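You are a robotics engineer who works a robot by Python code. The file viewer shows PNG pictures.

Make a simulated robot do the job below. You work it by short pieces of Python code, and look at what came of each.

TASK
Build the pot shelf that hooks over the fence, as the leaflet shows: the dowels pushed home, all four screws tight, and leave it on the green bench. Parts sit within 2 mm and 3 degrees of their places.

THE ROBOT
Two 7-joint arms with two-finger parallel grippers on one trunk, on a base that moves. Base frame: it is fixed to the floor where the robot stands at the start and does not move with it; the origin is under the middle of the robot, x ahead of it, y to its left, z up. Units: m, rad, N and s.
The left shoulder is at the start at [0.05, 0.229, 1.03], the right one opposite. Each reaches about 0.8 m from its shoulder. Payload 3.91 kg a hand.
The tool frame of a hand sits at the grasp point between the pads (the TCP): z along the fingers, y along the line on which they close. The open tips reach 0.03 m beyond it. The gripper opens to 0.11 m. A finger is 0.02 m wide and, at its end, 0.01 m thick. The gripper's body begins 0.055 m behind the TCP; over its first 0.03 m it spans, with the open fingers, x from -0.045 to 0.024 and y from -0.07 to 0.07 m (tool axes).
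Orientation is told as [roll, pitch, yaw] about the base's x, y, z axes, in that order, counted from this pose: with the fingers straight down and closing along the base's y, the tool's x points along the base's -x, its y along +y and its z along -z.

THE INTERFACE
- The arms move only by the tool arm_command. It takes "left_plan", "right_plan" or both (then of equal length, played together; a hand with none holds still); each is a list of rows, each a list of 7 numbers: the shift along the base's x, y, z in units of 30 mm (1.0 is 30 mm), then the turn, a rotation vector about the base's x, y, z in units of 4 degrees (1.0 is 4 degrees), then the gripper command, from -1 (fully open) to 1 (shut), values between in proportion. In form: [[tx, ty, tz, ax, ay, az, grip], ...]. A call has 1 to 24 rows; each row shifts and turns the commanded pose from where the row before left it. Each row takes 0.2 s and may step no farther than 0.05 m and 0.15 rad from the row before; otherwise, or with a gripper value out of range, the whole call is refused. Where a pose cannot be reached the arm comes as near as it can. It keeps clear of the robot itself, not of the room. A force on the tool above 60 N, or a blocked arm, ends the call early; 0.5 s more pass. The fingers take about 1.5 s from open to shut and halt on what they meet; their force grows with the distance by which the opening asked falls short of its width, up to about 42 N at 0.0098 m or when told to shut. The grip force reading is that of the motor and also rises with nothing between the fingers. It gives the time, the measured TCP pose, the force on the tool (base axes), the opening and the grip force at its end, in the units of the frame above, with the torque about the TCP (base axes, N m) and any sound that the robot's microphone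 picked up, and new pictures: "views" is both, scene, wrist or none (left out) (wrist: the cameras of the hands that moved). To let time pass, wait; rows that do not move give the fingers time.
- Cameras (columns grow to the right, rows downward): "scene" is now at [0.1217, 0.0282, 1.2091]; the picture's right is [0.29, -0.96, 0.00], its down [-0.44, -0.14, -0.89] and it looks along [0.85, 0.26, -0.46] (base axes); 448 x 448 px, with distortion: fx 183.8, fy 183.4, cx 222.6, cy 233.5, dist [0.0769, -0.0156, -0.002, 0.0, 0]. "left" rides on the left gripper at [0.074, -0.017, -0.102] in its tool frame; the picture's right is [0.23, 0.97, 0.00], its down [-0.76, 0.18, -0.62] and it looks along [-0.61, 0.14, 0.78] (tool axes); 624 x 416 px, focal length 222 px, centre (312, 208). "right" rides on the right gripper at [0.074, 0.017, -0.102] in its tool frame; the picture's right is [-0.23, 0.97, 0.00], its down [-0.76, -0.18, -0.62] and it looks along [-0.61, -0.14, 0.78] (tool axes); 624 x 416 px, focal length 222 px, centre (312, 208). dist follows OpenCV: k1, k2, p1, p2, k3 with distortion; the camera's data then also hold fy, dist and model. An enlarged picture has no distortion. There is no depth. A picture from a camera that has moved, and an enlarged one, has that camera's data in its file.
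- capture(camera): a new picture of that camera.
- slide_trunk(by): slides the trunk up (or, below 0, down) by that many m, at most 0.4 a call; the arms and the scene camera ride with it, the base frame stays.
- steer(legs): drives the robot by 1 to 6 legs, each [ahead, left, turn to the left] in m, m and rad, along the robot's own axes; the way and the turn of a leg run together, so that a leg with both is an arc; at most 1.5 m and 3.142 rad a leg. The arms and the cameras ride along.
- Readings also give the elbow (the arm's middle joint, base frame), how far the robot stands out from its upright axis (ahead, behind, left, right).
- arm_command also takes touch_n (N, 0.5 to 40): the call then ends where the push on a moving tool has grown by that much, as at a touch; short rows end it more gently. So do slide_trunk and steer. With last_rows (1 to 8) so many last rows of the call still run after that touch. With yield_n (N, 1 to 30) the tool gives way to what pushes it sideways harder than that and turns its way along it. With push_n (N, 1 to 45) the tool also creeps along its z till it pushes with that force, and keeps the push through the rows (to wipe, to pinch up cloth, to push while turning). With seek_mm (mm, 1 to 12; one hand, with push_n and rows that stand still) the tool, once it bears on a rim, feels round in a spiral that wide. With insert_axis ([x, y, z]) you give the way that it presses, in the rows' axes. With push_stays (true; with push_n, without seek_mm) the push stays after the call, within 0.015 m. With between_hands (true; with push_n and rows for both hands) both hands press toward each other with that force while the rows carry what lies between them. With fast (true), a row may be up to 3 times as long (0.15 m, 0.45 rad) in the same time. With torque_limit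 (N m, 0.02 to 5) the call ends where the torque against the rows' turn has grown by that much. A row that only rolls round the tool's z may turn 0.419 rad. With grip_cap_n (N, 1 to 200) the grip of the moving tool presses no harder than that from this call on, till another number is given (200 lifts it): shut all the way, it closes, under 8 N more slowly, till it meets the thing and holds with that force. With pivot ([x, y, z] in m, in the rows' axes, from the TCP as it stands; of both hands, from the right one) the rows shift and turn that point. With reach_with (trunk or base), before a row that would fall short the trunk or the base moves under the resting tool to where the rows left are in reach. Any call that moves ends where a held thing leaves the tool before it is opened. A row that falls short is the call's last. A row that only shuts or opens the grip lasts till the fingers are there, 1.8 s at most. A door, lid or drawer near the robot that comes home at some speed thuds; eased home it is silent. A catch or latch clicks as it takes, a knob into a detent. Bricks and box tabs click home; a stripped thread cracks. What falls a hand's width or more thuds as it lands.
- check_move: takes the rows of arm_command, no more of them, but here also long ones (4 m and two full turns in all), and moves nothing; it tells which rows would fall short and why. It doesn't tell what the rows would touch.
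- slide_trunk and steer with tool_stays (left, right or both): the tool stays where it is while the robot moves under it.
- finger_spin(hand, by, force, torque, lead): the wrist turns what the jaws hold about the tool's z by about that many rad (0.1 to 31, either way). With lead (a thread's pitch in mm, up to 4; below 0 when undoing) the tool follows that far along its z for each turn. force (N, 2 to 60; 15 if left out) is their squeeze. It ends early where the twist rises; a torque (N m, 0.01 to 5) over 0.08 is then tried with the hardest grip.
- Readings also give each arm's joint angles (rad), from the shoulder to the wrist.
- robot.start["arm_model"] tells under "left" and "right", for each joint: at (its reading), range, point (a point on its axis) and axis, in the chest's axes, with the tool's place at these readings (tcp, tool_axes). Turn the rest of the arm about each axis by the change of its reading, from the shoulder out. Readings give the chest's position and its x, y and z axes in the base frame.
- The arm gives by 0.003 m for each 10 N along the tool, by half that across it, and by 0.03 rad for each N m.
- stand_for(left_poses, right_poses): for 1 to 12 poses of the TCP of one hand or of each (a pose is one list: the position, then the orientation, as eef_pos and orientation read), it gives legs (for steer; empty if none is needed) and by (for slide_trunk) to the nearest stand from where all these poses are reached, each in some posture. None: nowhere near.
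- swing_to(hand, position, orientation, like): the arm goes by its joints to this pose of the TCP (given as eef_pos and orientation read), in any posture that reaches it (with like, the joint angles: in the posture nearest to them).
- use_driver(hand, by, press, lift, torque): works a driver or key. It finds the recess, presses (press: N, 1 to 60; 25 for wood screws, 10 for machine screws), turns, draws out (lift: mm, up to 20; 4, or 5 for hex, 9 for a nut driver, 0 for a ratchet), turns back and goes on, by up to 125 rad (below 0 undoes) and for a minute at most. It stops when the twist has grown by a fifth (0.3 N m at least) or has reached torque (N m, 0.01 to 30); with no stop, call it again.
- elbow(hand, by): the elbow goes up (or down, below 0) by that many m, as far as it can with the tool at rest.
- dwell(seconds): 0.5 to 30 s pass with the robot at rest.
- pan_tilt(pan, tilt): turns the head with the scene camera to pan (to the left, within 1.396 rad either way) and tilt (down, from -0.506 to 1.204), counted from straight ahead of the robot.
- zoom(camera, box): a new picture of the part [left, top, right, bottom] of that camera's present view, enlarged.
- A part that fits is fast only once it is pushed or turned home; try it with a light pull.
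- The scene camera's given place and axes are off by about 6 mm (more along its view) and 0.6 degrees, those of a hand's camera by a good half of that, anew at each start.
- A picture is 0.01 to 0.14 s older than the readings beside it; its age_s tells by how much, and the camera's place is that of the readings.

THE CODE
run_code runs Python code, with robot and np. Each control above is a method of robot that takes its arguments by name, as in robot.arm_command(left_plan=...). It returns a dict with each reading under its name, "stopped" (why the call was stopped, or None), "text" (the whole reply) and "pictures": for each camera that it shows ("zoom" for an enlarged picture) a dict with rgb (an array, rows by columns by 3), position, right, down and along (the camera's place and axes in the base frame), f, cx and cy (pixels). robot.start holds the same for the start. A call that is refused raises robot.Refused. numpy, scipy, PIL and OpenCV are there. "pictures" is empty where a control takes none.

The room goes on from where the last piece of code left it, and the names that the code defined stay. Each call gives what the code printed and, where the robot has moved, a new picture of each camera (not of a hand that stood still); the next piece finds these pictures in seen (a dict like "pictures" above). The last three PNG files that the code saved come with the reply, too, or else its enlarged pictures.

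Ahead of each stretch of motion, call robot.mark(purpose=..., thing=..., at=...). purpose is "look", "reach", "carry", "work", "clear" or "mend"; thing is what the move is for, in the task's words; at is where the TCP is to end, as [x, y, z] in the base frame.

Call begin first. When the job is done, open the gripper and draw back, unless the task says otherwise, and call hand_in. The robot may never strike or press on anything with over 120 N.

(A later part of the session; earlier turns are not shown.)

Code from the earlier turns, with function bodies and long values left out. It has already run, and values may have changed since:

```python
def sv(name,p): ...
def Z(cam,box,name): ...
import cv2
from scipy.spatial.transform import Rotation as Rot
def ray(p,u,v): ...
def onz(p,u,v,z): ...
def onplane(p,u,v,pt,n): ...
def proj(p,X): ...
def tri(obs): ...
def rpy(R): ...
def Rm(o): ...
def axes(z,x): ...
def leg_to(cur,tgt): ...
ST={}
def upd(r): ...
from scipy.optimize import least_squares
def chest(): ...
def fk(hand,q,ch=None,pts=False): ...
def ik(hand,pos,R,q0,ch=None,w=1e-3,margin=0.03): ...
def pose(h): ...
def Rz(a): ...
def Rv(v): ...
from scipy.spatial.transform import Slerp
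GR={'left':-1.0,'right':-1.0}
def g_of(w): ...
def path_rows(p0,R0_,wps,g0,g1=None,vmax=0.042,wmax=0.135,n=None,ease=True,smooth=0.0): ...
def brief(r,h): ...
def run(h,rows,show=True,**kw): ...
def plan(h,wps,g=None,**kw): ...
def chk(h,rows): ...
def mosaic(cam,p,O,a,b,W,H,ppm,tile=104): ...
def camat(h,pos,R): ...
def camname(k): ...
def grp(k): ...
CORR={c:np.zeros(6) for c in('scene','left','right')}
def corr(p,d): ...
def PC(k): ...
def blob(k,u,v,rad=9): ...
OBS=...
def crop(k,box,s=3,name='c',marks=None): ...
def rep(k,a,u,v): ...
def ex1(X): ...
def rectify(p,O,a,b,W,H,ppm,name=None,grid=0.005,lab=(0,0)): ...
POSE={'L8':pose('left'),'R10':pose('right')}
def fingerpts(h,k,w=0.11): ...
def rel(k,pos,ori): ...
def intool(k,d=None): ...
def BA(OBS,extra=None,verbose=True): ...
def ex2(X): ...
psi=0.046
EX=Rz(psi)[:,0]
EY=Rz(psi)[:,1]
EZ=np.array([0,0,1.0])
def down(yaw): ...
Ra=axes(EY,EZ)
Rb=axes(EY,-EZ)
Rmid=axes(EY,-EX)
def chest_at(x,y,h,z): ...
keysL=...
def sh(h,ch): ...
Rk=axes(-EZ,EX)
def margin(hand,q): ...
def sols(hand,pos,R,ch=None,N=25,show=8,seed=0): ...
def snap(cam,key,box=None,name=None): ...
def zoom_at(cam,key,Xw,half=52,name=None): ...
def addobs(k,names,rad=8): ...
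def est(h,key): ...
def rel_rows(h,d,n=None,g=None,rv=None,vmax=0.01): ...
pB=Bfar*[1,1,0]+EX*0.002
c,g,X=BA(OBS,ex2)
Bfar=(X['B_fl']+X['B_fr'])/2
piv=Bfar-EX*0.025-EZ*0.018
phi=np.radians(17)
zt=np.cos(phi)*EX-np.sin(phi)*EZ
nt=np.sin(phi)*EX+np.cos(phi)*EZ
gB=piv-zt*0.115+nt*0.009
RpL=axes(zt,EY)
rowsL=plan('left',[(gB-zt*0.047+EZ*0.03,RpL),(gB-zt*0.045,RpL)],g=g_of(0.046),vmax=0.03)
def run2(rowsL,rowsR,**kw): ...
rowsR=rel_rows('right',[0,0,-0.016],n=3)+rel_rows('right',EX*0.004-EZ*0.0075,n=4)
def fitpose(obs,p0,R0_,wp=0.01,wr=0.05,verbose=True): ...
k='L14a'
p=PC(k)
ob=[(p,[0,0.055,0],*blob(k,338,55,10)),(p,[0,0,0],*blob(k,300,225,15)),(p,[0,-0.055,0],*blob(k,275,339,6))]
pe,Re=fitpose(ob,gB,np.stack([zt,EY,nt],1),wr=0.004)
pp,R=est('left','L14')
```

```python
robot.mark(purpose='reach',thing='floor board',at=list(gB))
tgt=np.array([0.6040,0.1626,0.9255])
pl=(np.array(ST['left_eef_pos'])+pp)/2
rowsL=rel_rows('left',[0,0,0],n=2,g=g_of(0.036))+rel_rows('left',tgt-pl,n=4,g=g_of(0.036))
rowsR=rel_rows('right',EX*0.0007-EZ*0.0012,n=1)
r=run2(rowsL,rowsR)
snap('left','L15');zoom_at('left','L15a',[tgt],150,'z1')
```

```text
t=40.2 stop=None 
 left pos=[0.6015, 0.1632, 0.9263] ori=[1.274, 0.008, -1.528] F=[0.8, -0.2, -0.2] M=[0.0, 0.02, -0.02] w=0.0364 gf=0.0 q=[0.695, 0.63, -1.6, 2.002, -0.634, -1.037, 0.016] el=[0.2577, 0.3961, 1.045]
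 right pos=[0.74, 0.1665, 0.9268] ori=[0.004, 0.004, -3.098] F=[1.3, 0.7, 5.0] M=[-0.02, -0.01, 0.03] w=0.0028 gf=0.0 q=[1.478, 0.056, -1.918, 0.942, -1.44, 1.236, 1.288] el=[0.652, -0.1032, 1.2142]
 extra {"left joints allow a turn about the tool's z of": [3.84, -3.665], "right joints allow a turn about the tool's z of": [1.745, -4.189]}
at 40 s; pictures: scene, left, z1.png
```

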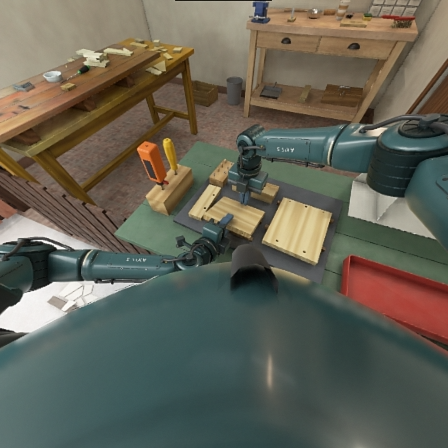

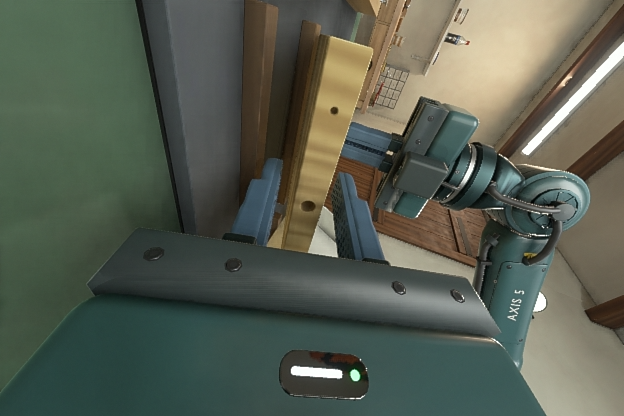

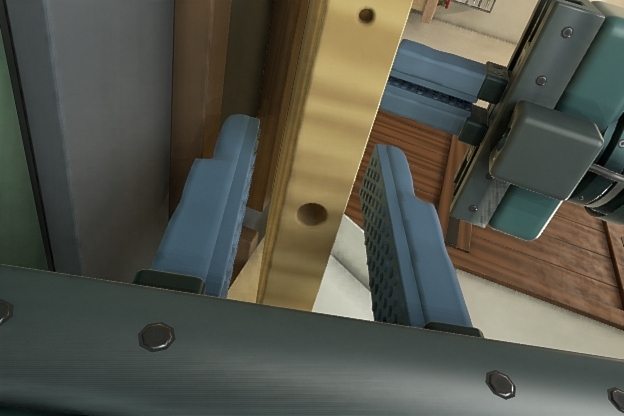

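```python
robot.mark(purpose='reach',thing='floor board',at=list(tgt))
r=run('left',[[0,0,0,0,0,0,1.0]])
def sim(hand,q,wps,ch=None,steps=6,start=None,show=True):
    p0,R0_=fk(hand,q,ch);out=[]
    for p1,R1 in wps:
        sl=Slerp([0,1],Rot.from_matrix(np.array([R0_,R1])));mm=9;ee=0
        for s_ in np.linspace(0,1,steps+1)[1:]:
            q,e,er=ik(hand,p0+(np.array(p1)-p0)*s_,sl(s_).as_matrix(),q,ch);mm=min(mm,margin(hand,q).min());ee=max(ee,e,er*0.1)
        p0,R0_=np.array(p1),R1
        if show: print(np.round(p1,3),q.round(2),'m',round(mm,2),'err',round(ee,4),'el',fk(hand,q,ch,pts=True)[2][3].round(3))
    return q
WS=np.array([0.285,0.0,-0.03]);chW=chest_at(*WS,1.25)
cur=np.array([0.231,-0.053,0.448]);dh=cur[2]-WS[2]
def back(p,R):
    p=np.array(p,float);return Rz(dh)@(p-[WS[0],WS[1],0])+[cur[0],cur[1],0],Rz(dh)@R
Kd=np.array([0.824,-0.0235,0.9014])
pa=Kd-EX*0.105;print(pa)
RLd=axes(-EZ,EY)
Lw=back(pa*[1,1,0]+[0,0,1.10],RLd);Rw=back(pa*[1,1,0]-EY*0.14+[0,0,1.02],Ra)
print(Lw[0],Rw[0])
print('right');q=sim('right',np.array(ST['right_joint angles']),[([0.745,0.15,0.99],Rk),Rw])
q=sim('right',q,[(pa*[1,1,0]-EY*0.035+[0,0,0.964],Ra),([0.76,-0.06,1.03],Rmid),(Kd*[1,1,0]-EY*0.035+[0,0,0.978],Rb),([0.76,-0.06,1.06],Rmid),([0.66,0.10,0.935],Ra)],chW)
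print('left');q=sim('left',np.array(ST['left_joint angles']),[([0.6,0.163,0.98],RpL),Lw])
q=sim('left',q,[(pa*[1,1,0]+[0,0,1.04],RLd),([0.8,0.3,1.1],RLd),(keysL['d1'],RLd),(keysL['d3'],RLd),(keysL['top_b'],RLd),(keysL['drvup'],RLd),(keysL['drv'],RLd),(keysL['s4'],RLd),(keysL['scr_d'],RLd),(keysL['scr_e'],RLd)],chW)
```

```text
t=41.0 stop=None 
 left pos=[0.6025, 0.1619, 0.9265] ori=[1.276, 0.005, -1.526] F=[-0.3, -0.6, 1.0] M=[-0.05, -0.12, 0.1] w=0.018 gf=42.4 q=[0.693, 0.63, -1.599, 2.004, -0.639, -1.037, 0.019] el=[0.2577, 0.3961, 1.045]
 extra {'left_mean force': [0.0, 0.1, 0.62], 'right_mean force': [1.88, 0.52, 5.11], "left joints allow a turn about the tool's z of": [3.84, -3.665]}
[ 0.7191 -0.0283  0.9014]
[0.6295 0.1215 1.1   ] [0.6995 0.0003 1.02  ]
right
[0.745 0.15  0.99 ] [ 1.6   0.16 -1.88  1.1  -1.4   1.32  1.32] m 0.48 err 0.0 el [ 0.666 -0.131  1.252]
[0.7  0.   1.02] [ 0.57  0.82 -0.79  1.45 -0.56  1.25 -1.71] m 0.64 err 0.0 el [ 0.587 -0.376  1.069]
[ 0.721 -0.063  0.964] [ 0.55  0.59 -0.9   1.39 -0.68  1.07 -1.77] m 0.8 err 0.0 el [ 0.472 -0.395  1.029]
[ 0.76 -0.06  1.03] [ 0.49  0.34 -0.42  1.4  -1.13  1.32 -2.97] m 0.03 err 0.0 el [ 0.481 -0.33   0.998]
[ 0.826 -0.058  0.978] [ 1.22  0.39 -1.93  0.82 -2.83 -1.24 -2.19] m 0.03 err 0.0895 el [ 0.598 -0.338  1.141]
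[ 0.76 -0.06  1.06] [ 1.59  0.61 -2.26  1.47 -2.52 -1.01 -0.81] m 0.08 err 0.0 el [ 0.586 -0.403  1.244]
[0.66  0.1   0.935] [ 1.32  0.19 -2.34  1.44 -2.06 -0.84  0.17] m 0.22 err 0.0 el [ 0.62  -0.284  1.159]
left
[0.6   0.163 0.98 ] [ 0.77  0.66 -1.56  2.16 -0.49 -1.12 -0.09] m 0.36 err 0.0 el [0.262 0.41  1.064]
[0.629 0.122 1.1  ] [ 1.31  0.12 -1.12  1.57  1.29 -1.98 -0.16] m 0.03 err 0.0 el [0.438 0.324 1.177]
[ 0.719 -0.028  1.04 ] [ 1.21  0.15 -1.19  1.59  1.2  -1.88 -0.19] m 0.05 err 0.0 el [0.634 0.248 1.147]
[0.8 0.3 1.1] [ 1.26  0.87 -0.98  1.54  1.35 -1.91 -0.92] m 0.1 err 0.0 el [0.555 0.446 1.195]
[0.83  0.331 0.935] [ 1.03  0.81 -1.08  1.27  1.2  -1.54 -1.12] m 0.16 err 0.0 el [0.548 0.433 1.141]
[0.892 0.334 0.935] [ 1.16  0.59 -1.1   0.83  1.17 -1.51 -1.32] m 0.47 err 0.0 el [0.596 0.377 1.152]
[ 0.823 -0.024  1.07 ] [ 1.35  0.03 -1.13  1.09  1.16 -1.83 -0.54] m 0.17 err 0.0 el [0.646 0.209 1.19 ]
[0.625 0.425 1.12 ] [ 1.03  1.65 -0.86  2.05  1.69 -1.71 -1.07] m 0.03 err 0.0 el [0.35  0.537 1.266]
[0.625 0.425 1.04 ] [ 0.91  1.66 -1.02  2.07  1.57 -1.45 -1.07] m 0.34 err 0.0 el [0.349 0.538 1.265]
[0.893 0.305 1.08 ] [ 1.4   0.61 -1.11  0.98  1.24 -1.78 -1.19] m 0.2 err 0.0 el [0.608 0.383 1.213]
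[0.66 0.08 1.24] [ 1.74  0.5  -1.17  1.87  1.88 -1.98 -0.03] m 0.03 err 0.0 el [0.621 0.351 1.306]
[ 0.63 -0.07  1.13] [ 1.61  0.08 -1.39  1.76  1.64 -1.75  0.19] m 0.07 err 0.0 el [0.652 0.225 1.265]
at 41 s; pictures: scene, left
```

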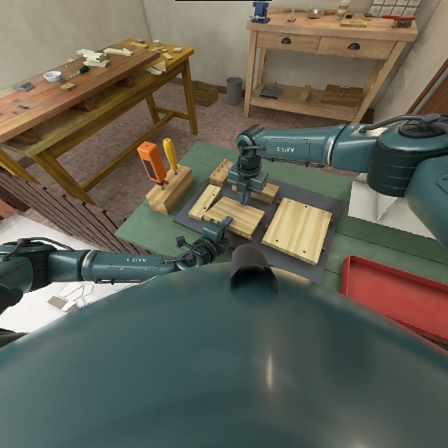

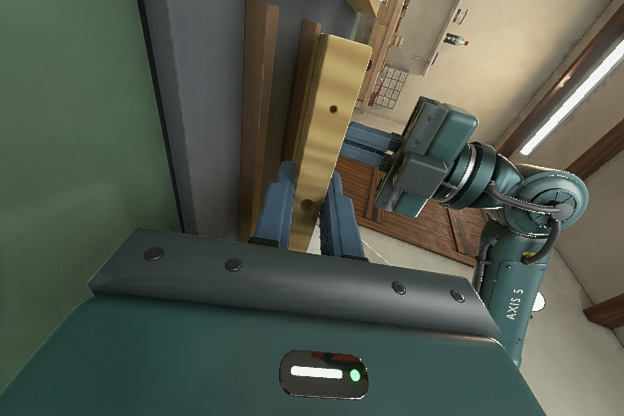

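```python
qf,e,er=ik('right',*Rw,[0.57,0.82,-0.79,1.45,2.5,-1.25,1.43]);print(qf,e)
for zc in(1.25,1.18):
    chW=chest_at(*WS,zc);print(zc)
    q=sim('right',qf,[(pa*[1,1,0]-EY*0.035+[0,0,0.964],Ra),([0.76,-0.06,1.03],Rmid),(Kd*[1,1,0]-EY*0.035+[0,0,0.978],Rb),([0.76,-0.06,1.06],Rmid),([0.66,0.10,0.935],Ra),([0.72,0,1.06],Rmid),([0.80,-0.06,1.007],Rb)],chW)
q1_=sim('right',np.array(ST['right_joint angles']),[([0.745,0.14,1.0],Rk),([0.75,0.02,1.06],Rk)])
for s_ in np.linspace(0,1,11):
    p_,R_,pts_=fk('right',q1_+(qf-q1_)*s_,pts=True);print(round(s_,1),p_.round(3),R_[:,2].round(2),'el',pts_[3].round(3),'wr',pts_[5].round(3))
```

```text
[ 0.5559  0.8111 -0.7631  1.4469  2.5628 -1.2521  1.4483] 1.0296731833669812e-07
1.25
[ 0.721 -0.063  0.964] [ 0.53  0.58 -0.88  1.4   2.44 -1.08  1.39] m 0.32 err 0.0 el [ 0.471 -0.393  1.027]
[ 0.76 -0.06  1.03] [ 0.56  0.45 -0.61  1.4   2.19 -1.2   0.1 ] m 0.47 err 0.0 el [ 0.489 -0.361  1.019]
[ 0.826 -0.058  0.978] [ 0.72  0.2  -0.47  0.82  2.03 -1.45 -1.69] m 0.55 err 0.0 el [ 0.541 -0.288  1.031]
[ 0.76 -0.06  1.06] [ 0.61  0.5  -0.64  1.47  2.23 -1.15  0.16] m 0.6 err 0.0 el [ 0.496 -0.373  1.031]
[0.66  0.1   0.935] [ 0.51  0.32 -1.11  1.44  2.33 -0.71  1.36] m 0.53 err 0.0 el [ 0.48  -0.316  0.993]
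[0.72 0.   1.06] [ 0.56  0.47 -0.73  1.64  2.14 -0.97  0.23] m 0.58 err 0.0 el [ 0.486 -0.362  1.018]
[ 0.8   -0.06   1.007] [ 0.62  0.28 -0.48  1.11  2.05 -1.37 -1.54] m 0.64 err 0.0 el [ 0.515 -0.314  1.016]
1.18
[ 0.721 -0.063  0.964] [ 0.6   0.67 -0.86  1.59  2.44 -1.    1.56] m 0.32 err 0.0 el [ 0.477 -0.415  0.979]
[ 0.76 -0.06  1.03] [ 0.64  0.5  -0.59  1.54  2.19 -1.15  0.29] m 0.47 err 0.0 el [ 0.502 -0.374  0.967]
[ 0.826 -0.058  0.978] [ 0.72  0.24 -0.43  1.07  2.01 -1.4  -1.46] m 0.6 err 0.0 el [ 0.539 -0.304  0.964]
[ 0.76 -0.06  1.06] [ 0.7   0.53 -0.62  1.58  2.22 -1.11  0.35] m 0.64 err 0.0 el [ 0.511 -0.383  0.981]
[0.66  0.1   0.935] [ 0.62  0.4  -1.15  1.65  2.28 -0.59  1.59] m 0.58 err 0.0 el [ 0.502 -0.34   0.947]
[0.72 0.   1.06] [ 0.67  0.5  -0.73  1.76  2.12 -0.92  0.44] m 0.63 err 0.0 el [ 0.508 -0.374  0.971]
[ 0.8   -0.06   1.007] [ 0.66  0.32 -0.46  1.29  2.05 -1.33 -1.34] m 0.68 err 0.0 el [ 0.522 -0.327  0.957]
[0.745 0.14  1.   ] [ 1.63  0.2  -1.88  1.16 -1.4   1.32  1.33] m 0.48 err 0.0 el [ 0.67  -0.143  1.26 ]
[0.75 0.02 1.06] [ 1.79  0.6  -1.88  1.59 -1.39  1.39  1.35] m 0.62 err 0.0 el [ 0.679 -0.268  1.301]
0.0 [0.75 0.02 1.06] [-0.  0. -1.] el [ 0.679 -0.268  1.301] wr [0.75 0.02 1.25]
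0.1 [0.685 0.091 1.069] [-0.37  0.39 -0.85] el [ 0.683 -0.272  1.27 ] wr [0.755 0.017 1.23 ]
0.2 [0.666 0.148 1.119] [-0.5   0.72 -0.48] el [ 0.683 -0.278  1.24 ] wr [0.761 0.011 1.209]
0.3 [0.701 0.178 1.168] [-0.35  0.93 -0.11] el [ 0.679 -0.285  1.211] wr [0.768 0.001 1.188]
0.4 [0.77  0.177 1.182] [-0.02  1.    0.08] el [ 0.673 -0.294  1.183] wr [ 0.775 -0.012  1.166]
0.5 [0.838 0.153 1.146] [0.29 0.96 0.02] el [ 0.664 -0.305  1.157] wr [ 0.782 -0.029  1.142]
0.6 [0.869 0.118 1.077] [ 0.42  0.88 -0.22] el [ 0.652 -0.317  1.133] wr [ 0.788 -0.049  1.118]
0.7 [0.851 0.085 1.006] [ 0.31  0.83 -0.46] el [ 0.638 -0.33   1.112] wr [ 0.793 -0.073  1.093]
0.8 [0.798 0.06  0.966] [ 0.01  0.84 -0.54] el [ 0.622 -0.345  1.094] wr [ 0.796 -0.101  1.068]
0.9 [0.739 0.036 0.974] [-0.3   0.88 -0.37] el [ 0.604 -0.36   1.078] wr [ 0.796 -0.131  1.043]
1.0 [0.7  0.   1.02] [-0.5   0.87 -0.  ] el [ 0.585 -0.375  1.066] wr [ 0.795 -0.164  1.02 ]
at 41 s; pictures: none, as the robot has not moved
```

```python
Rw=back(pa*[1,1,0]-EY*0.145+[0,0,1.04],Ra)
qf,e,er=ik('right',*Rw,qf)
robot.mark(purpose='reach',thing='floor board',at=list(Rw[0]))
p0,_=pose('right')
rows=plan('right',[(p0+[0.002,0,0.04],Rk),([0.75,0.10,1.02],Rk),([0.75,0.01,1.07],Rk)],g=g_of(0.05),vmax=0.035)
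rows[0][6]=0.96
r=run('right',rows)
r=upd(robot.swing_to(hand='right',position=[float(x) for x in Rw[0]],orientation=[float(x) for x in rpy(Rw[1])],like=[float(x) for x in qf]));brief(r,['left','right'])
```

```text
t=43.0 stop=None 
 right pos=[0.7504, 0.0094, 1.0674] ori=[0.0, 0.001, -3.096] F=[-0.6, 0.6, 0.0] M=[-0.02, 0.01, 0.01] w=0.0503 gf=0.1 q=[1.815, 0.632, -1.887, 1.623, -1.381, 1.393, 1.347] el=[0.6787, -0.2774, 1.3074]
 extra {"right joints allow a turn about the tool's z of": [1.745, -4.363]}
solution.py:74: UserWarning: Gimbal lock detected. Setting third angle to zero since it is not possible to uniquely determine all angles.
t=48.6 stop=None 
 left pos=[0.6027, 0.1623, 0.9262] ori=[1.277, 0.003, -1.524] F=[0.0, 1.8, 0.9] M=[-0.12, -0.2, 0.09] w=0.018 gf=41.6 q=[0.691, 0.628, -1.599, 2.002, -0.644, -1.037, 0.023] el=[0.2549, 0.3971, 1.0474]
 right pos=[0.7021, -0.0043, 1.04] ori=[1.241, 1.569, 0.193] F=[0.8, 0.3, -0.1] M=[-0.02, 0.02, -0.02] w=0.0503 gf=0.0 q=[0.559, 0.829, -0.723, 1.485, 2.555, -1.253, 1.497] el=[0.5904, -0.3792, 1.0702]
at 49 s; pictures: scene, right
```

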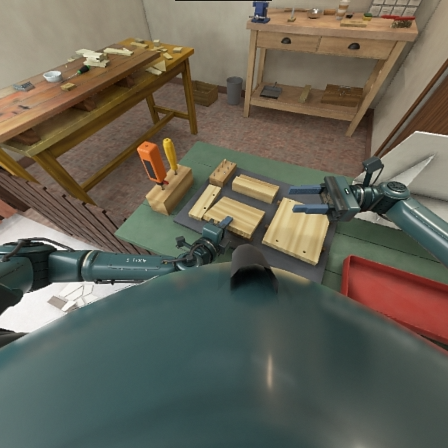

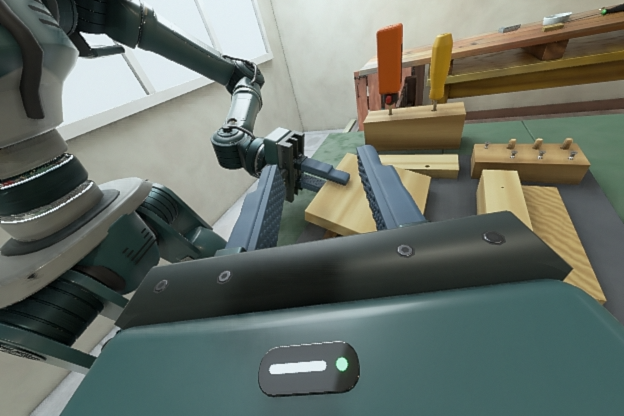

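```python
snap('right','R16')
zoom_at('right','R16a',[X['D_top'],X['D_hole']],90,'z1')
zoom_at('right','R16b',[X['s1'],X['s4']],70,'z2')
print(proj(PC('R16b'),[X[k] for k in('s1','s2','s3','s4','d1','d2','d3','blk_nr','blk_fr')]).round(1))
print(proj(PC('R16a'),[X[k] for k in('D_top','D_hole','Y_top')]).round(1))
print(Rm(ST['right_orientation']),est('right','R16'))
snap('right','R16c',[0,100,300,416],'z3');
```

```text
[[118.3 185.3]
 [239.2 228. ]
 [365.2 230.7]
 [503.2 229.4]
 [235.3 172.9]
 [354.2 172.5]
 [485.8 171.7]
 [ 66.7 268.8]
 [578.7 286.1]]
[[309.9  54.9]
 [311.5 362.9]
 [500.2  85.6]]
[[-0.0018  0.8664 -0.4993]
 [-0.0003  0.4993  0.8664]
 [ 1.      0.0017 -0.0006]] (array([ 0.7032, -0.0031,  1.0399]), array([[-0.0033,  0.8647, -0.5023],
       [-0.0013,  0.5023,  0.8647],
       [ 1.    ,  0.0035, -0.0006]]))
at 49 s; pictures: z1.png, z2.png, z3.png
```

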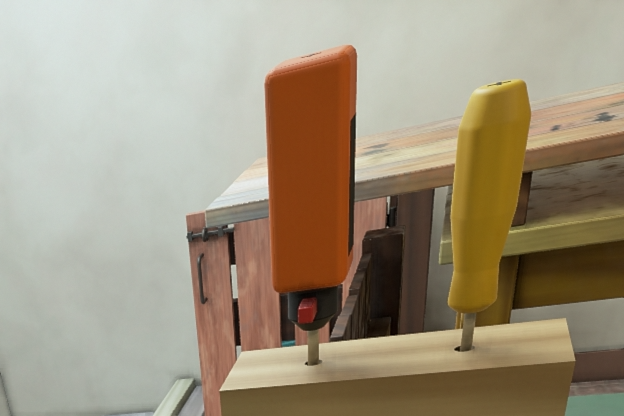

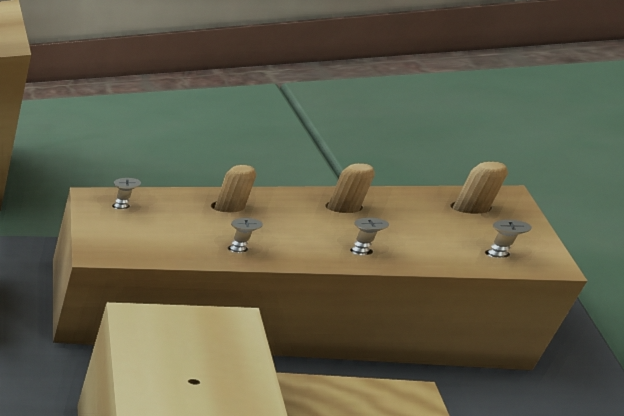

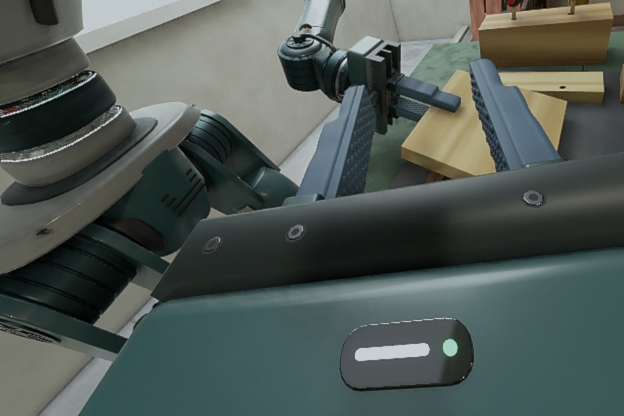

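```python
Lw=back(pa*[1,1,0]+[0,0,1.10],RLd)
p0,R0_=pose('left')
th2=np.radians(25)
rows=plan('left',[(p0+[0,0,0.055],axes(np.cos(th2)*EX-np.sin(th2)*EZ,EY)),Lw],vmax=0.03,wmax=0.11)
c=chk('left',rows)
robot.mark(purpose='carry',thing='floor board',at=list(pa*[1,1,0]+[0,0,1.045]))
if 'every row' in c['text']:
    r=run('left',rows)
```

```text
every row is in reach
t=51.9 stop=None 
 left pos=[0.6278, 0.1217, 1.1009] ori=[-0.009, -0.001, -1.048] F=[-0.1, 0.4, -2.2] M=[0.0, 0.02, -0.01] w=0.0175 gf=41.3 q=[1.393, 0.166, -1.234, 1.581, 1.398, -1.878, -0.136] el=[0.4367, 0.3362, 1.2043]
 extra {"left joints allow a turn about the tool's z of": [2.793, -3.142]}
at 52 s; pictures: scene, right, left
```

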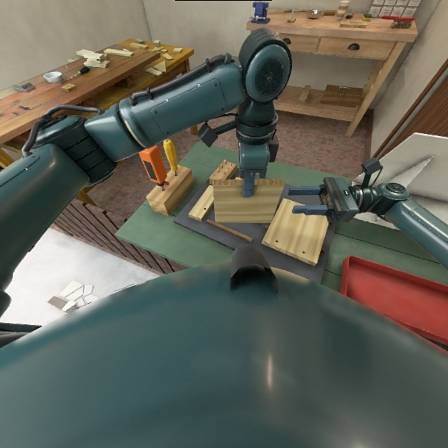

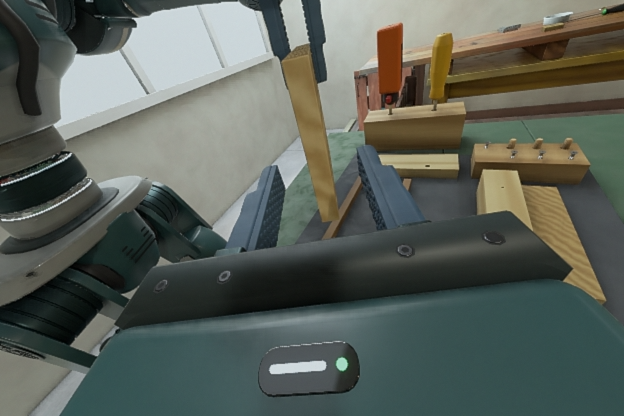

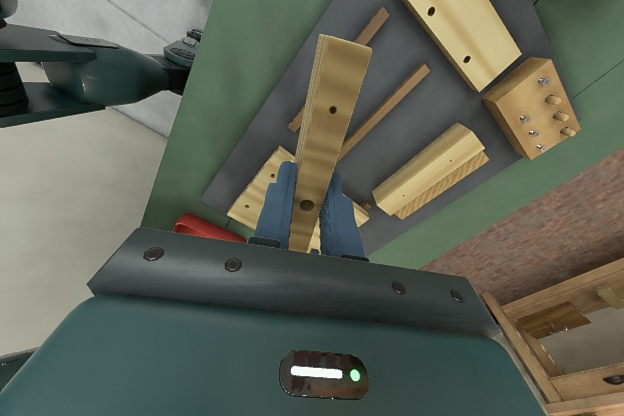

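```python
snap('left','L17');snap('right','R17')
snap('left','L17a',[0,0,240,160],'z1')
def torob(p): 
    b=ST['robot x, y, heading'];return Rz(-b[2])@(np.array(p)-[b[0],b[1],0])
for z in(0.05,0.1): print(torob(onz(PC('L17'),200,32,z)),torob(onz(PC('L17'),185,92,z)))
for z in(0.4,0.5,0.6): print(z,torob(onz(PC('L17'),100,105,z)),torob(onz(PC('L17'),160,88,z)))
zoom_at('left','L17b',[X['s1'],X['s4']],70,'z2')
print(proj(PC('L17b'),[X[k] for k in('s1','s2','s3','s4','d1','d2','d3','blk_nr','blk_fr')]).round(1))
```

```text
[-0.0347 -0.0798  0.05  ] [-0.1028 -0.3333  0.05  ]
[-0.0153 -0.0737  0.1   ] [-0.0805 -0.3162  0.1   ]
0.4 [-0.2259 -0.3434  0.4   ] [-0.0243 -0.2257  0.4   ]
0.5 [-0.1466 -0.293   0.5   ] [ 0.0299 -0.19    0.5   ]
0.6 [-0.0674 -0.2427  0.6   ] [ 0.0841 -0.1543  0.6   ]
[[316.5  54.9]
 [227.2 229.8]
 [263.  299.3]
 [304.1 359.4]
 [368.3 146.6]
 [400.8 223.7]
 [432.1 294.3]
 [ 85.3 155.5]
 [240.6 412.4]]
at 52 s; pictures: z1.png, z2.png
```

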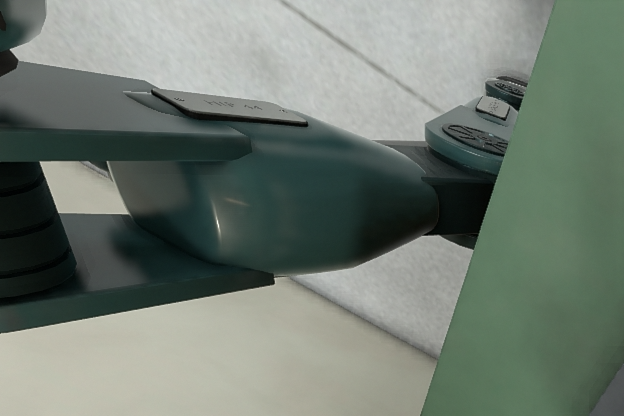

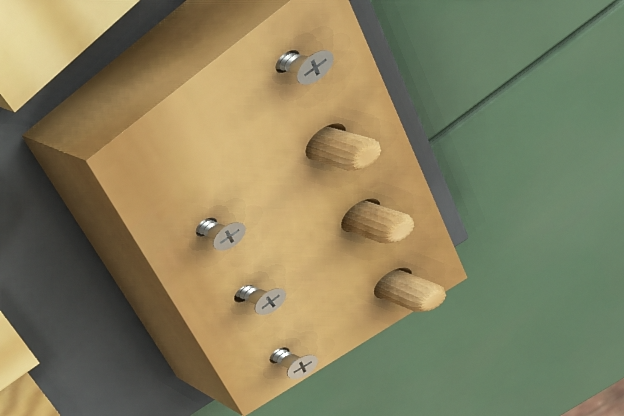

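```python
for n,(u,v) in dict(blk_nr=(89,160),blk_fr=(243,414),blk_fl=(467,278)).items(): rep(n,'L17b',u,v)
for n,(u,v) in dict(blk_nr=(72,267),blk_fr=(587,281),blk_fl=(525,185),blk_nl=(70,187),H_p2=(194,381)).items(): rep(n,'R16b',u,v)
for n,(u,v) in dict(D_top=(311,55),D_hole=(313,363),Y_top=(501,84)).items(): rep(n,'R16a',u,v)
addobs('L17',['L_h1','L_h2'],7);addobs('L17',['H_p2'],3)
l=leg_to([0.231,-0.053,0.448],WS);print(l)
r=upd(robot.steer(legs=[l]));brief(r,['left','right']);print(r['robot x, y, heading'],r['chest position'])
```

```text
L17 L_h1 -0.9 1.6
L17 L_h2 -0.8 0.9
L17 H_p2 -0.3 0.3
[0.06443309762729109, 0.04103216452634146, -0.478]
t=53.7 stop=None 
 left pos=[0.7168, -0.0223, 1.1001] ori=[-0.004, -0.001, -1.516] F=[-0.4, 0.1, -2.3] M=[-0.01, -0.02, 0.0] w=0.0175 gf=41.9 q=[1.391, 0.166, -1.234, 1.585, 1.396, -1.876, -0.136] el=[0.6465, 0.2553, 1.202]
 right pos=[0.7263, -0.1677, 1.0402] ori=[1.024, 1.567, -0.488] F=[0.0, 0.1, 0.3] M=[0.01, 0.01, 0.01] w=0.0503 gf=0.0 q=[0.555, 0.826, -0.724, 1.478, 2.552, -1.257, 1.491] el=[0.4537, -0.4508, 1.0704]
[0.2842, -0.0023, -0.021] [0.2824, 0.0009, 1.2536]
at 54 s; pictures: scene, right, left
```

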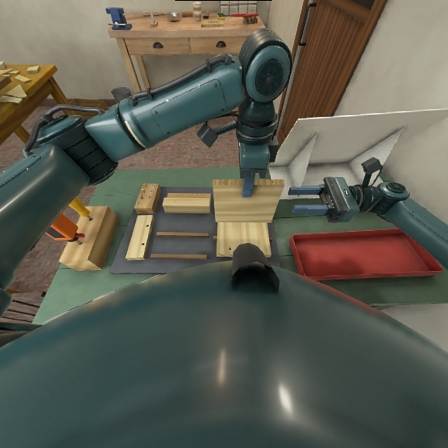

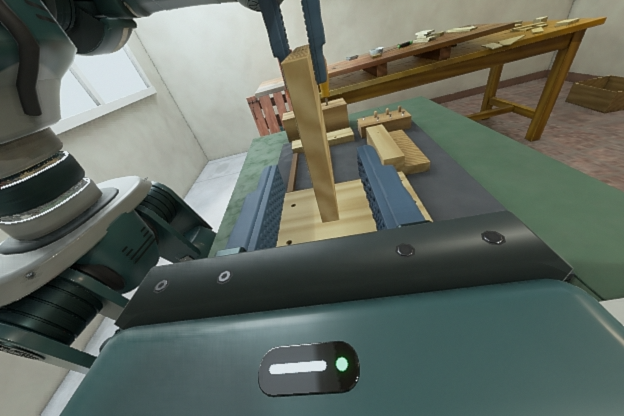

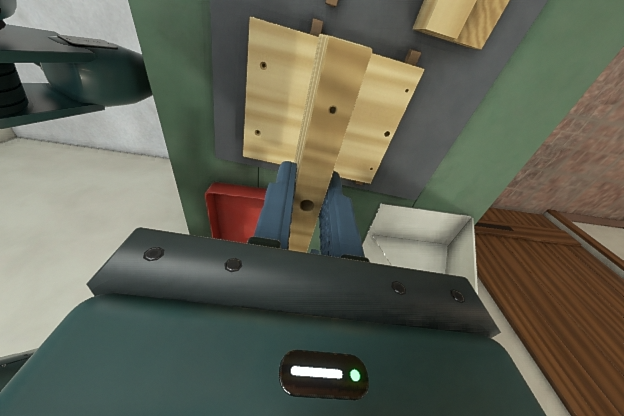

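```python
from scipy.ndimage import map_coordinates
def box_edges(lo,hi):
    E=[]
    for a in range(3):
        b,c_=[i for i in range(3) if i!=a]
        for sb in(0,1):
            for sc in(0,1):
                p=np.zeros(3);p[b]=(lo,hi)[sb][b];p[c_]=(lo,hi)[sc][c_];q=p.copy();p[a]=lo[a];q[a]=hi[a]
                n1=np.zeros(3);n1[b]=2*sb-1;n2=np.zeros(3);n2[c_]=2*sc-1;E.append((p,q,n1,n2))
    return E
def hitbox(o,Xs,pos,R,lo,hi,eps=0.0006):
    ol=R.T@(o-pos);d=(Xs-pos)@R-ol;L=np.linalg.norm(d,axis=1)
    with np.errstate(divide='ignore',invalid='ignore'):
        t1=(np.array(lo)+eps-ol)/d;t2=(np.array(hi)-eps-ol)/d
    tn=np.nanmax(np.minimum(t1,t2),1);tf=np.nanmin(np.maximum(t1,t2),1)
    return (tn<tf)&(tf>0)&(tn<1-0.0005/L)
def handboxes(h,key=None):
    pp,R=POSE[key] if key else pose(h);w=ST[h+'_width']/2;m=0.003
    return [(pp,R,[-0.01-m,w-0.001,-0.06],[0.01+m,w+0.015+m,0.03+m]),(pp,R,[-0.01-m,-w-0.015-m,-0.06],[0.01+m,-w+0.001,0.03+m]),(pp,R,[-0.027,-0.072,-0.095],[0.027,0.072,-0.05]),(pp,R,[-0.04,-0.04,-0.24],[0.04,0.04,-0.095])]
def edgefit(boxes,pos,R,pics,occ=(),pts=(),rad=(8,4,2.5),wp=0.01,wr=0.05,step=0.003,name=None,verbose=True,minang=0.12,skip=None):
    pos0,R0_=np.array(pos,float),R.copy();x=np.zeros(6)
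    for rr in rad:
        pc,Rc=pos0+x[:3],Rv(x[3:])@R0_;M=[]
        for p in pics:
            im=cv2.GaussianBlur(p['rgb'].astype(np.float32),(0,0),0.7);H,W=im.shape[:2];ms=[];ds=[]
            for lo,hi in boxes:
                for a,b,n1,n2 in box_edges(lo,hi):
                    if skip and skip(a,b): continue
                    L=np.linalg.norm(b-a);n=max(3,int(L/step));m=a+np.linspace(0.002/L,1-0.002/L,n)[:,None]*(b-a)
                    Xw=pc+m@Rc.T;v=p['position']-Xw;v/=np.linalg.norm(v,axis=1)[:,None]
                    c1,c2=v@(Rc@n1),v@(Rc@n2);ok=((c1>0)|(c2>0))&(np.abs(c1)>minang*0.3)&(np.abs(c2)>minang*0.3)&((Xw-p['position'])@p['along']>0.02)
                    for lo2,hi2 in boxes: ok&=~hitbox(p['position'],Xw,pc,Rc,lo2,hi2)
                    for o in occ: ok&=~hitbox(p['position'],Xw,*o)
                    ms+=list(m[ok]);ds+=[(b-a)/L]*int(ok.sum())
            if not ms: M.append(None);continue
            ms=np.array(ms);ds=np.array(ds);uv=proj(p,pc+ms@Rc.T);t=proj(p,pc+(ms+ds*0.001)@Rc.T)-uv;t/=np.linalg.norm(t,axis=1)[:,None];nn=np.stack([-t[:,1],t[:,0]],1)
            ok=(uv[:,0]>rr+3)&(uv[:,0]<W-rr-4)&(uv[:,1]>rr+3)&(uv[:,1]<H-rr-4);ms,uv,t,nn=ms[ok],uv[ok],t[ok],nn[ok]
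            if len(ms)==0: M.append(None);continue
            ss=np.arange(-rr-1,rr+1.01,0.25);prof=0
            for k in(-2,-1,0,1,2):
                q=uv[:,None]+nn[:,None]*ss[None,:,None]+t[:,None]*k
                prof=prof+np.stack([map_coordinates(im[...,c_],[q[...,1],q[...,0]],order=1) for c_ in range(3)],-1)/5
            gr=np.linalg.norm(prof[:,4:]-prof[:,:-4],axis=2);s2=ss[2:-2];sc=gr*np.exp(-0.5*(s2/(rr*1.0))**2);j=sc.argmax(1)
            jj=np.clip(j,2,len(s2)-3);i=np.arange(len(j));wv=np.stack([gr[i,jj+d] for d in(-2,0,2)],1);den=wv[:,0]-2*wv[:,1]+wv[:,2]
            off=s2[jj]+np.clip(0.25*(wv[:,0]-wv[:,2])/np.minimum(den,-1e-6),-0.5,0.5);ok=(gr[i,j]>9)&(j>1)&(j<len(s2)-2)
            M.append((ms[ok],(uv+nn*off[:,None])[ok],nn[ok],np.clip(gr[i,j][ok]/30,0.3,1)))
        def f(x):
            pc,Rc=pos0+x[:3],Rv(x[3:])@R0_;res=[]
            for p,m in zip(pics,M):
                if m is not None and len(m[0]): res.append(((proj(p,pc+m[0]@Rc.T)-m[1])*m[2]).sum(1)*m[3]/0.7)
            for p,m,u,v in pts: res.append((proj(p,pc+Rc@np.array(m))[0]-[u,v])/0.35)
            return np.concatenate(res+[x[:3]/wp,x[3:]/wr])
        s=least_squares(f,x,x_scale=1e-3,loss='cauchy',f_scale=max(1.0,rr/2.5));x=s.x
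    pc,Rc=pos0+x[:3],Rv(x[3:])@R0_
    if verbose:
        sd=np.sqrt(np.diag(np.linalg.pinv(s.jac.T@s.jac)));print('fit n',len(s.fun),'med',np.median(np.abs(s.fun)).round(2),'moved',(x*1000).round(1),'sd',(sd*1000).round(2))
    if name:
        ims=[]
        for p,m in zip(pics,M):
            im=cv2.resize(p['rgb'],None,fx=1.5,fy=1.5,interpolation=cv2.INTER_CUBIC).copy()
            if m is not None and len(m[0]):
                for u,v in proj(p,pc+m[0]@Rc.T): cv2.circle(im,(int((u+0.5)*1.5*4),int((v+0.5)*1.5*4)),4,(255,0,0),-1,cv2.LINE_AA,2)
            ims.append(np.pad(im,((0,672-im.shape[0]),(0,0),(0,0))))
        rowsI=[np.hstack(ims[i:i+2]) for i in range(0,len(ims),2)];Wm=max(r_.shape[1] for r_ in rowsI)
        sv(name,np.vstack([np.pad(r_,((0,0),(0,Wm-r_.shape[1]),(0,0))) for r_ in rowsI]))
    return pc,Rc
BOXB=[([-0.009,-0.08,-0.14],[0.009,0.08,0])]
BOXK=[([-0.191,-0.08,-0.018],[0.009,0.08,0])]   # frame: at the dowel hole on the front face
def ang(R): return Rot.from_matrix(R).as_euler('xyz')*1000
snap('left','L18');snap('right','R18');snap('scene','S18')
pl,Rl=pose('left');pBh=pl+Rl@[0,0,0.001];RB=Rz(0.055)
zoom_at('left','L18a',[Kd-EX*0.09],130);zoom_at('right','R18a',[pBh-EY*0.08-EZ*0.07],140);zoom_at('scene','S18a',[pBh-EZ*0.08],50)
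occH=handboxes('left')+handboxes('right')
pB_,RB_=edgefit(BOXB,pBh,RB,[PC('L18'),PC('R18a'),PC('S18a')],occH,name='z1');print(pB_,ang(RB_))
pK_,RK_=edgefit(BOXK,Kd,Rz(psi),[PC('L18a'),PC('R18'),PC('S18a')],occH+[(pB_,RB_,*BOXB[0])],name='z2');print(pK_,ang(RK_))
```

```text
fit n 314 med 0.3 moved [-0.5 -1.7  0.6 -1.1  4.   1.6] sd [0.08 0.07 0.11 0.95 0.79 0.96]
[ 0.7162 -0.024   1.0997] [-0.8708  4.0941 56.5984]
fit n 262 med 0.3 moved [ 1.4  1.3  0.9 -4.6 -1.4  2.7] sd [0.12 0.14 0.28 2.69 3.64 0.92]
[ 0.8254 -0.0222  0.9023] [-4.7096 -1.1856 48.7263]
at 54 s; pictures: z1.png, z2.png
```

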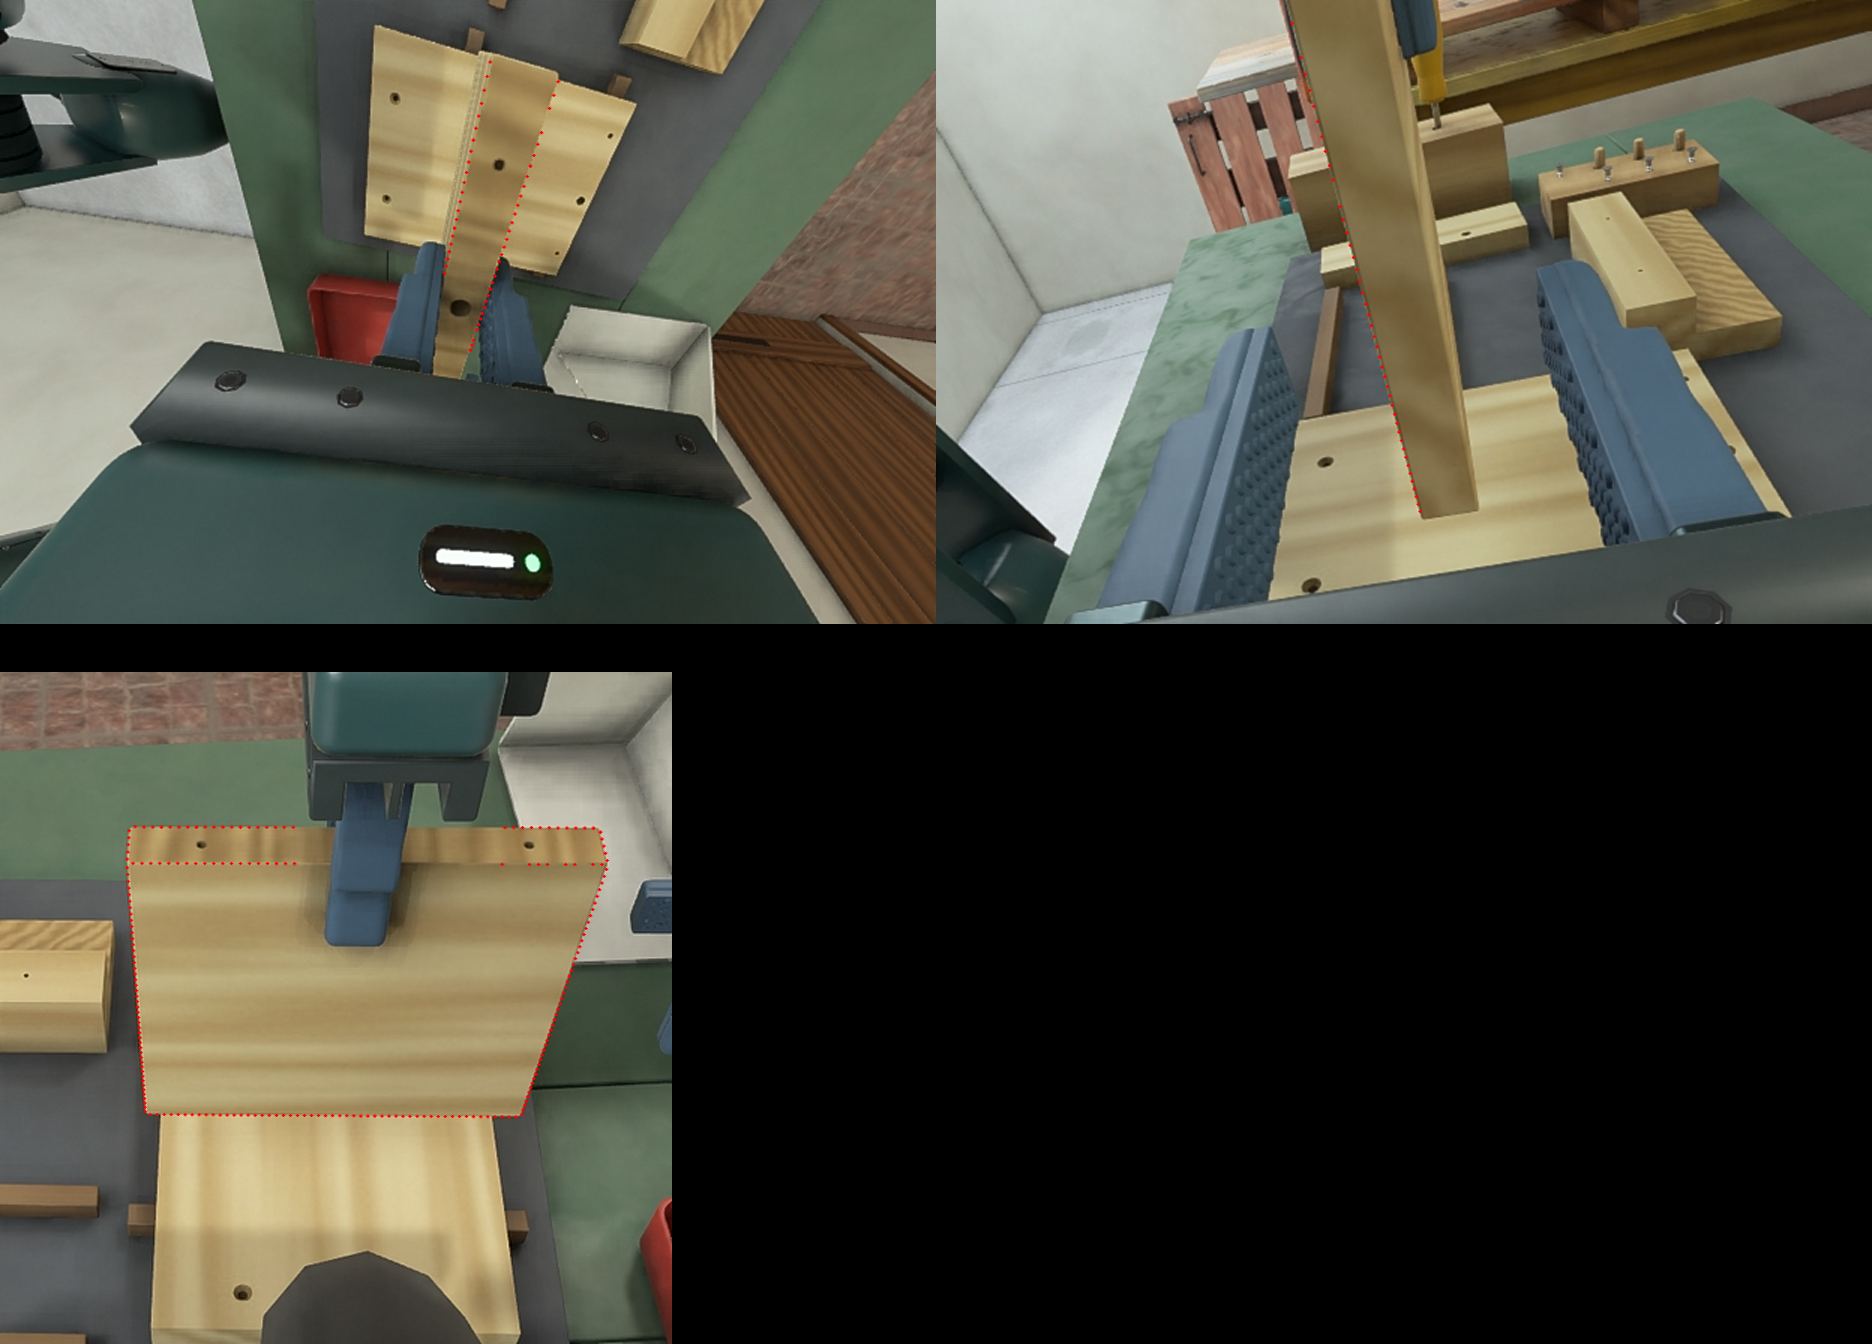

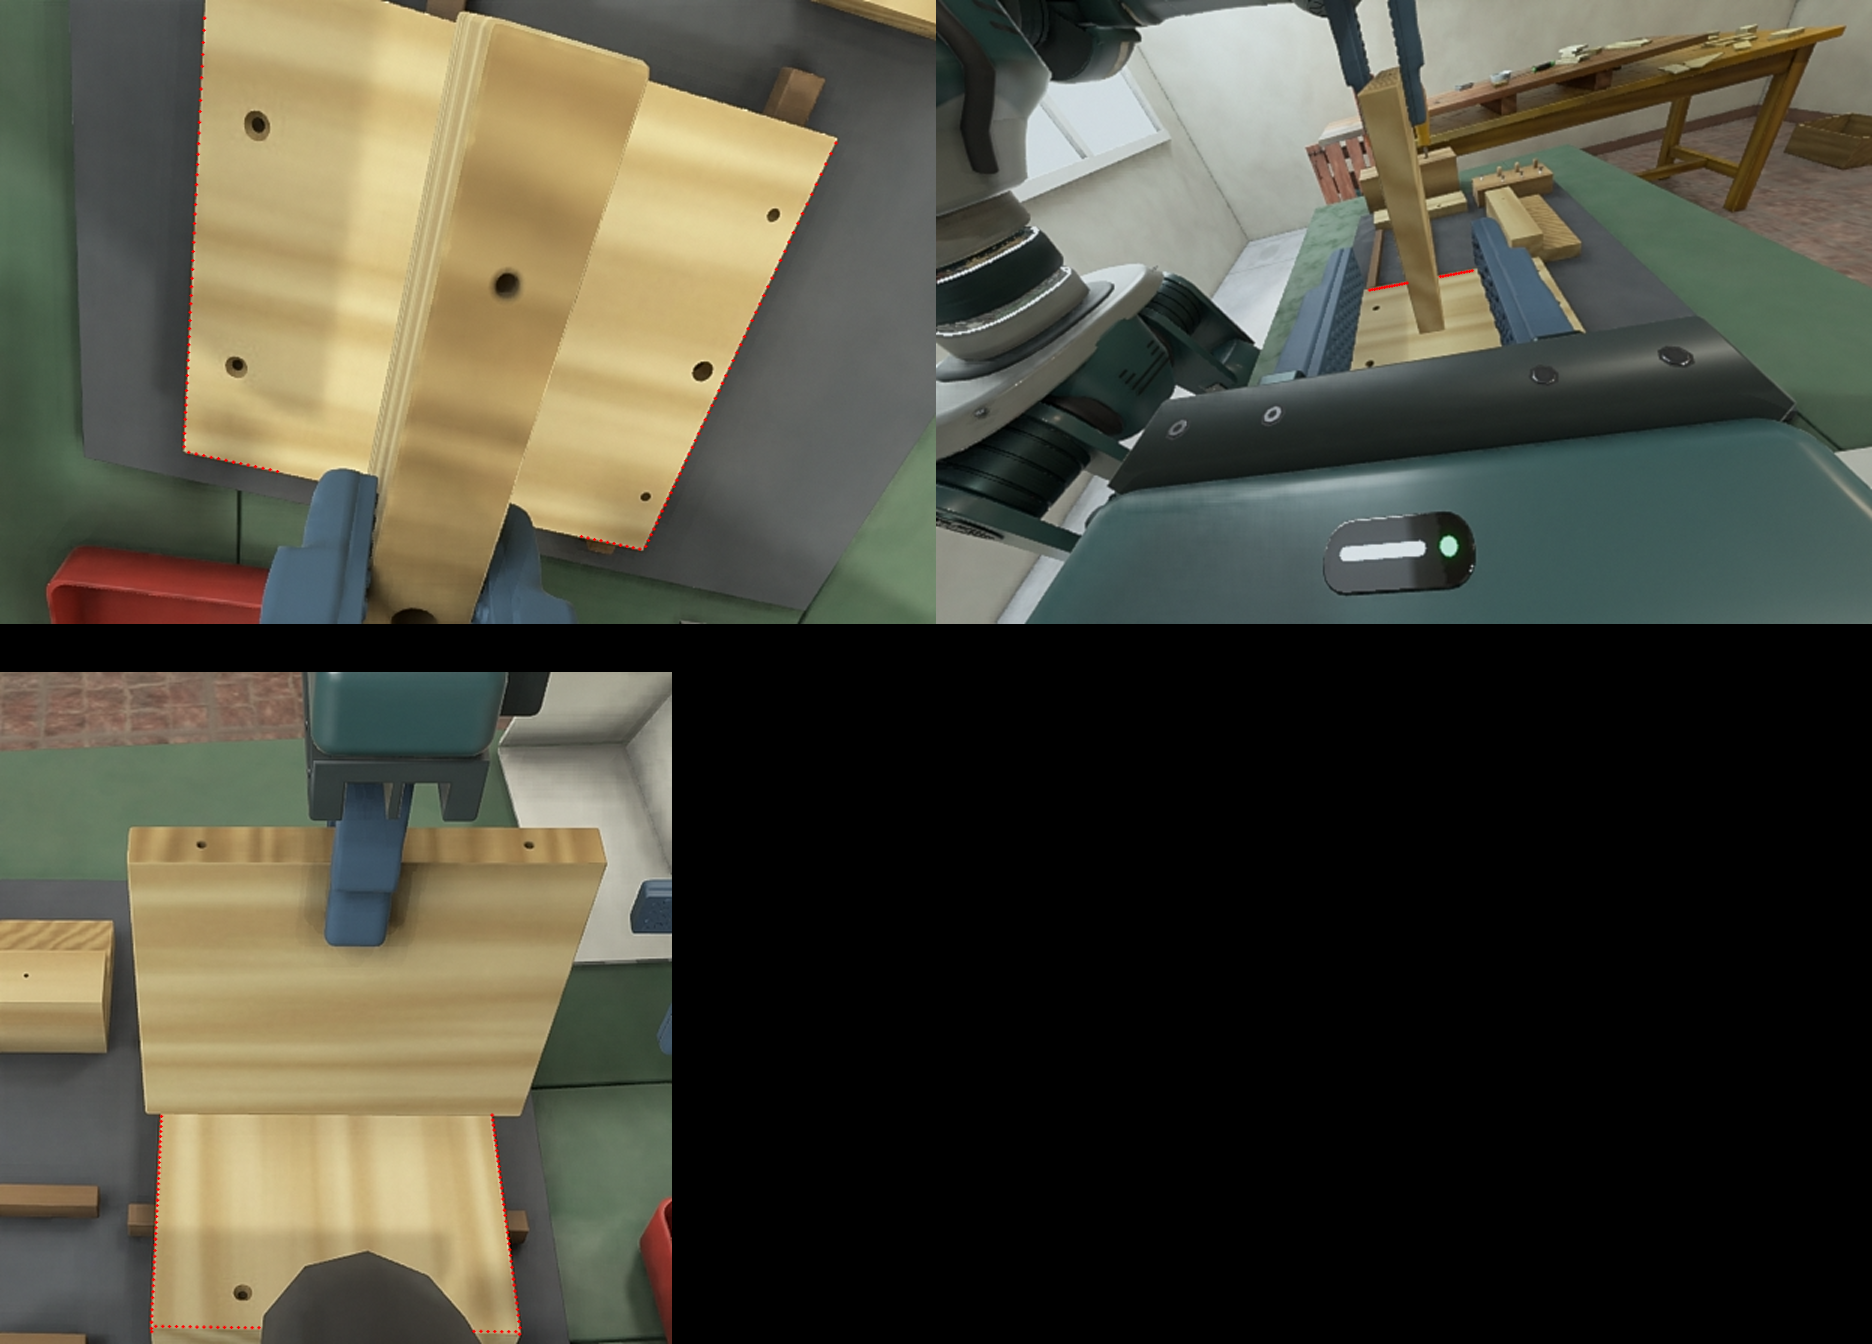

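```python
psi=0.048;EX=Rz(psi)[:,0];EY=Rz(psi)[:,1];Ra=axes(EY,EZ);Rb=axes(EY,-EZ);Rmid=axes(EY,-EX);RLd=axes(-EZ,EY)
zK=0.902
rv=Rot.from_matrix(Rz(psi)@RB_.T).as_rotvec()
pA=np.array([pB_[0],pB_[1],zK+0.14])
gR=pA-EY*0.035-EZ*(0.14-0.063)
robot.mark(purpose='carry',thing='floor board',at=list(pA))
rowsL=rel_rows('left',[0,0,pA[2]+0.004-pB_[2]],n=5,rv=rv)
rowsR=plan('right',[(gR-EY*0.09,Ra)],n=5)
r=run2(rowsL,rowsR)
r=run('left',rel_rows('left',[0,0,-0.008],n=4),touch_n=3)
snap('left','L19');snap('right','R19');snap('scene','S19')
zoom_at('right','R19a',[pA-EY*0.08-EZ*0.07],140);zoom_at('scene','S19a',[pA-EZ*0.08],50)
occH=handboxes('left')+handboxes('right')
pB_,RB_=edgefit(BOXB,pA,Rz(psi),[PC('L19'),PC('R19a'),PC('S19a')],occH,name='z1');print(pB_,ang(RB_))
```

```text
t=55.6 stop=None 
 left pos=[0.7189, -0.0237, 1.0469] ori=[-0.005, -0.001, -1.525] F=[-0.3, -0.2, -2.1] M=[0.01, -0.04, 0.03] w=0.0175 gf=42.5 q=[1.342, 0.194, -1.349, 1.585, 1.351, -1.749, -0.159] el=[0.6404, 0.2637, 1.1905]
 right pos=[0.7219, -0.1492, 0.9652] ori=[1.387, 1.568, -0.135] F=[-0.6, 0.0, -0.4] M=[0.01, -0.01, -0.03] w=0.0503 gf=0.1 q=[0.49, 0.7, -0.761, 1.309, 2.492, -1.286, 1.333] el=[0.4522, -0.419, 1.0435]
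 extra {"left joints allow a turn about the tool's z of": [2.793, -3.142], "right joints allow a turn about the tool's z of": [1.745, -4.538]}
t=57.1 stop=stopped in row 4 (left hand): the force on the tool changed by as much as was asked; the commanded pose now lies on the row's line, as far along as the tool got 
 left pos=[0.7168, -0.0237, 1.0435] ori=[-0.005, -0.001, -1.525] F=[0.3, -0.6, -2.0] M=[0.02, 0.0, -0.02] w=0.0175 gf=41.8 q=[1.335, 0.192, -1.353, 1.587, 1.344, -1.744, -0.157] el=[0.6393, 0.2625, 1.1872]
 extra {"left joints allow a turn about the tool's z of": [2.793, -3.142], 'stopped in row 4 (left hand)': "the force on the tool changed by as much as was asked; the commanded pose now lies on the row's line, as far along as the tool got"}
fit n 296 med 0.43 moved [-0.2 -1.2  0.8  2.1  2.3  7. ] sd [0.1  0.11 0.16 1.34 1.14 1.28]
[ 0.716  -0.0252  1.0428] [ 2.164   2.143  54.9684]
at 57 s; pictures: scene, right, left, z1.png
```

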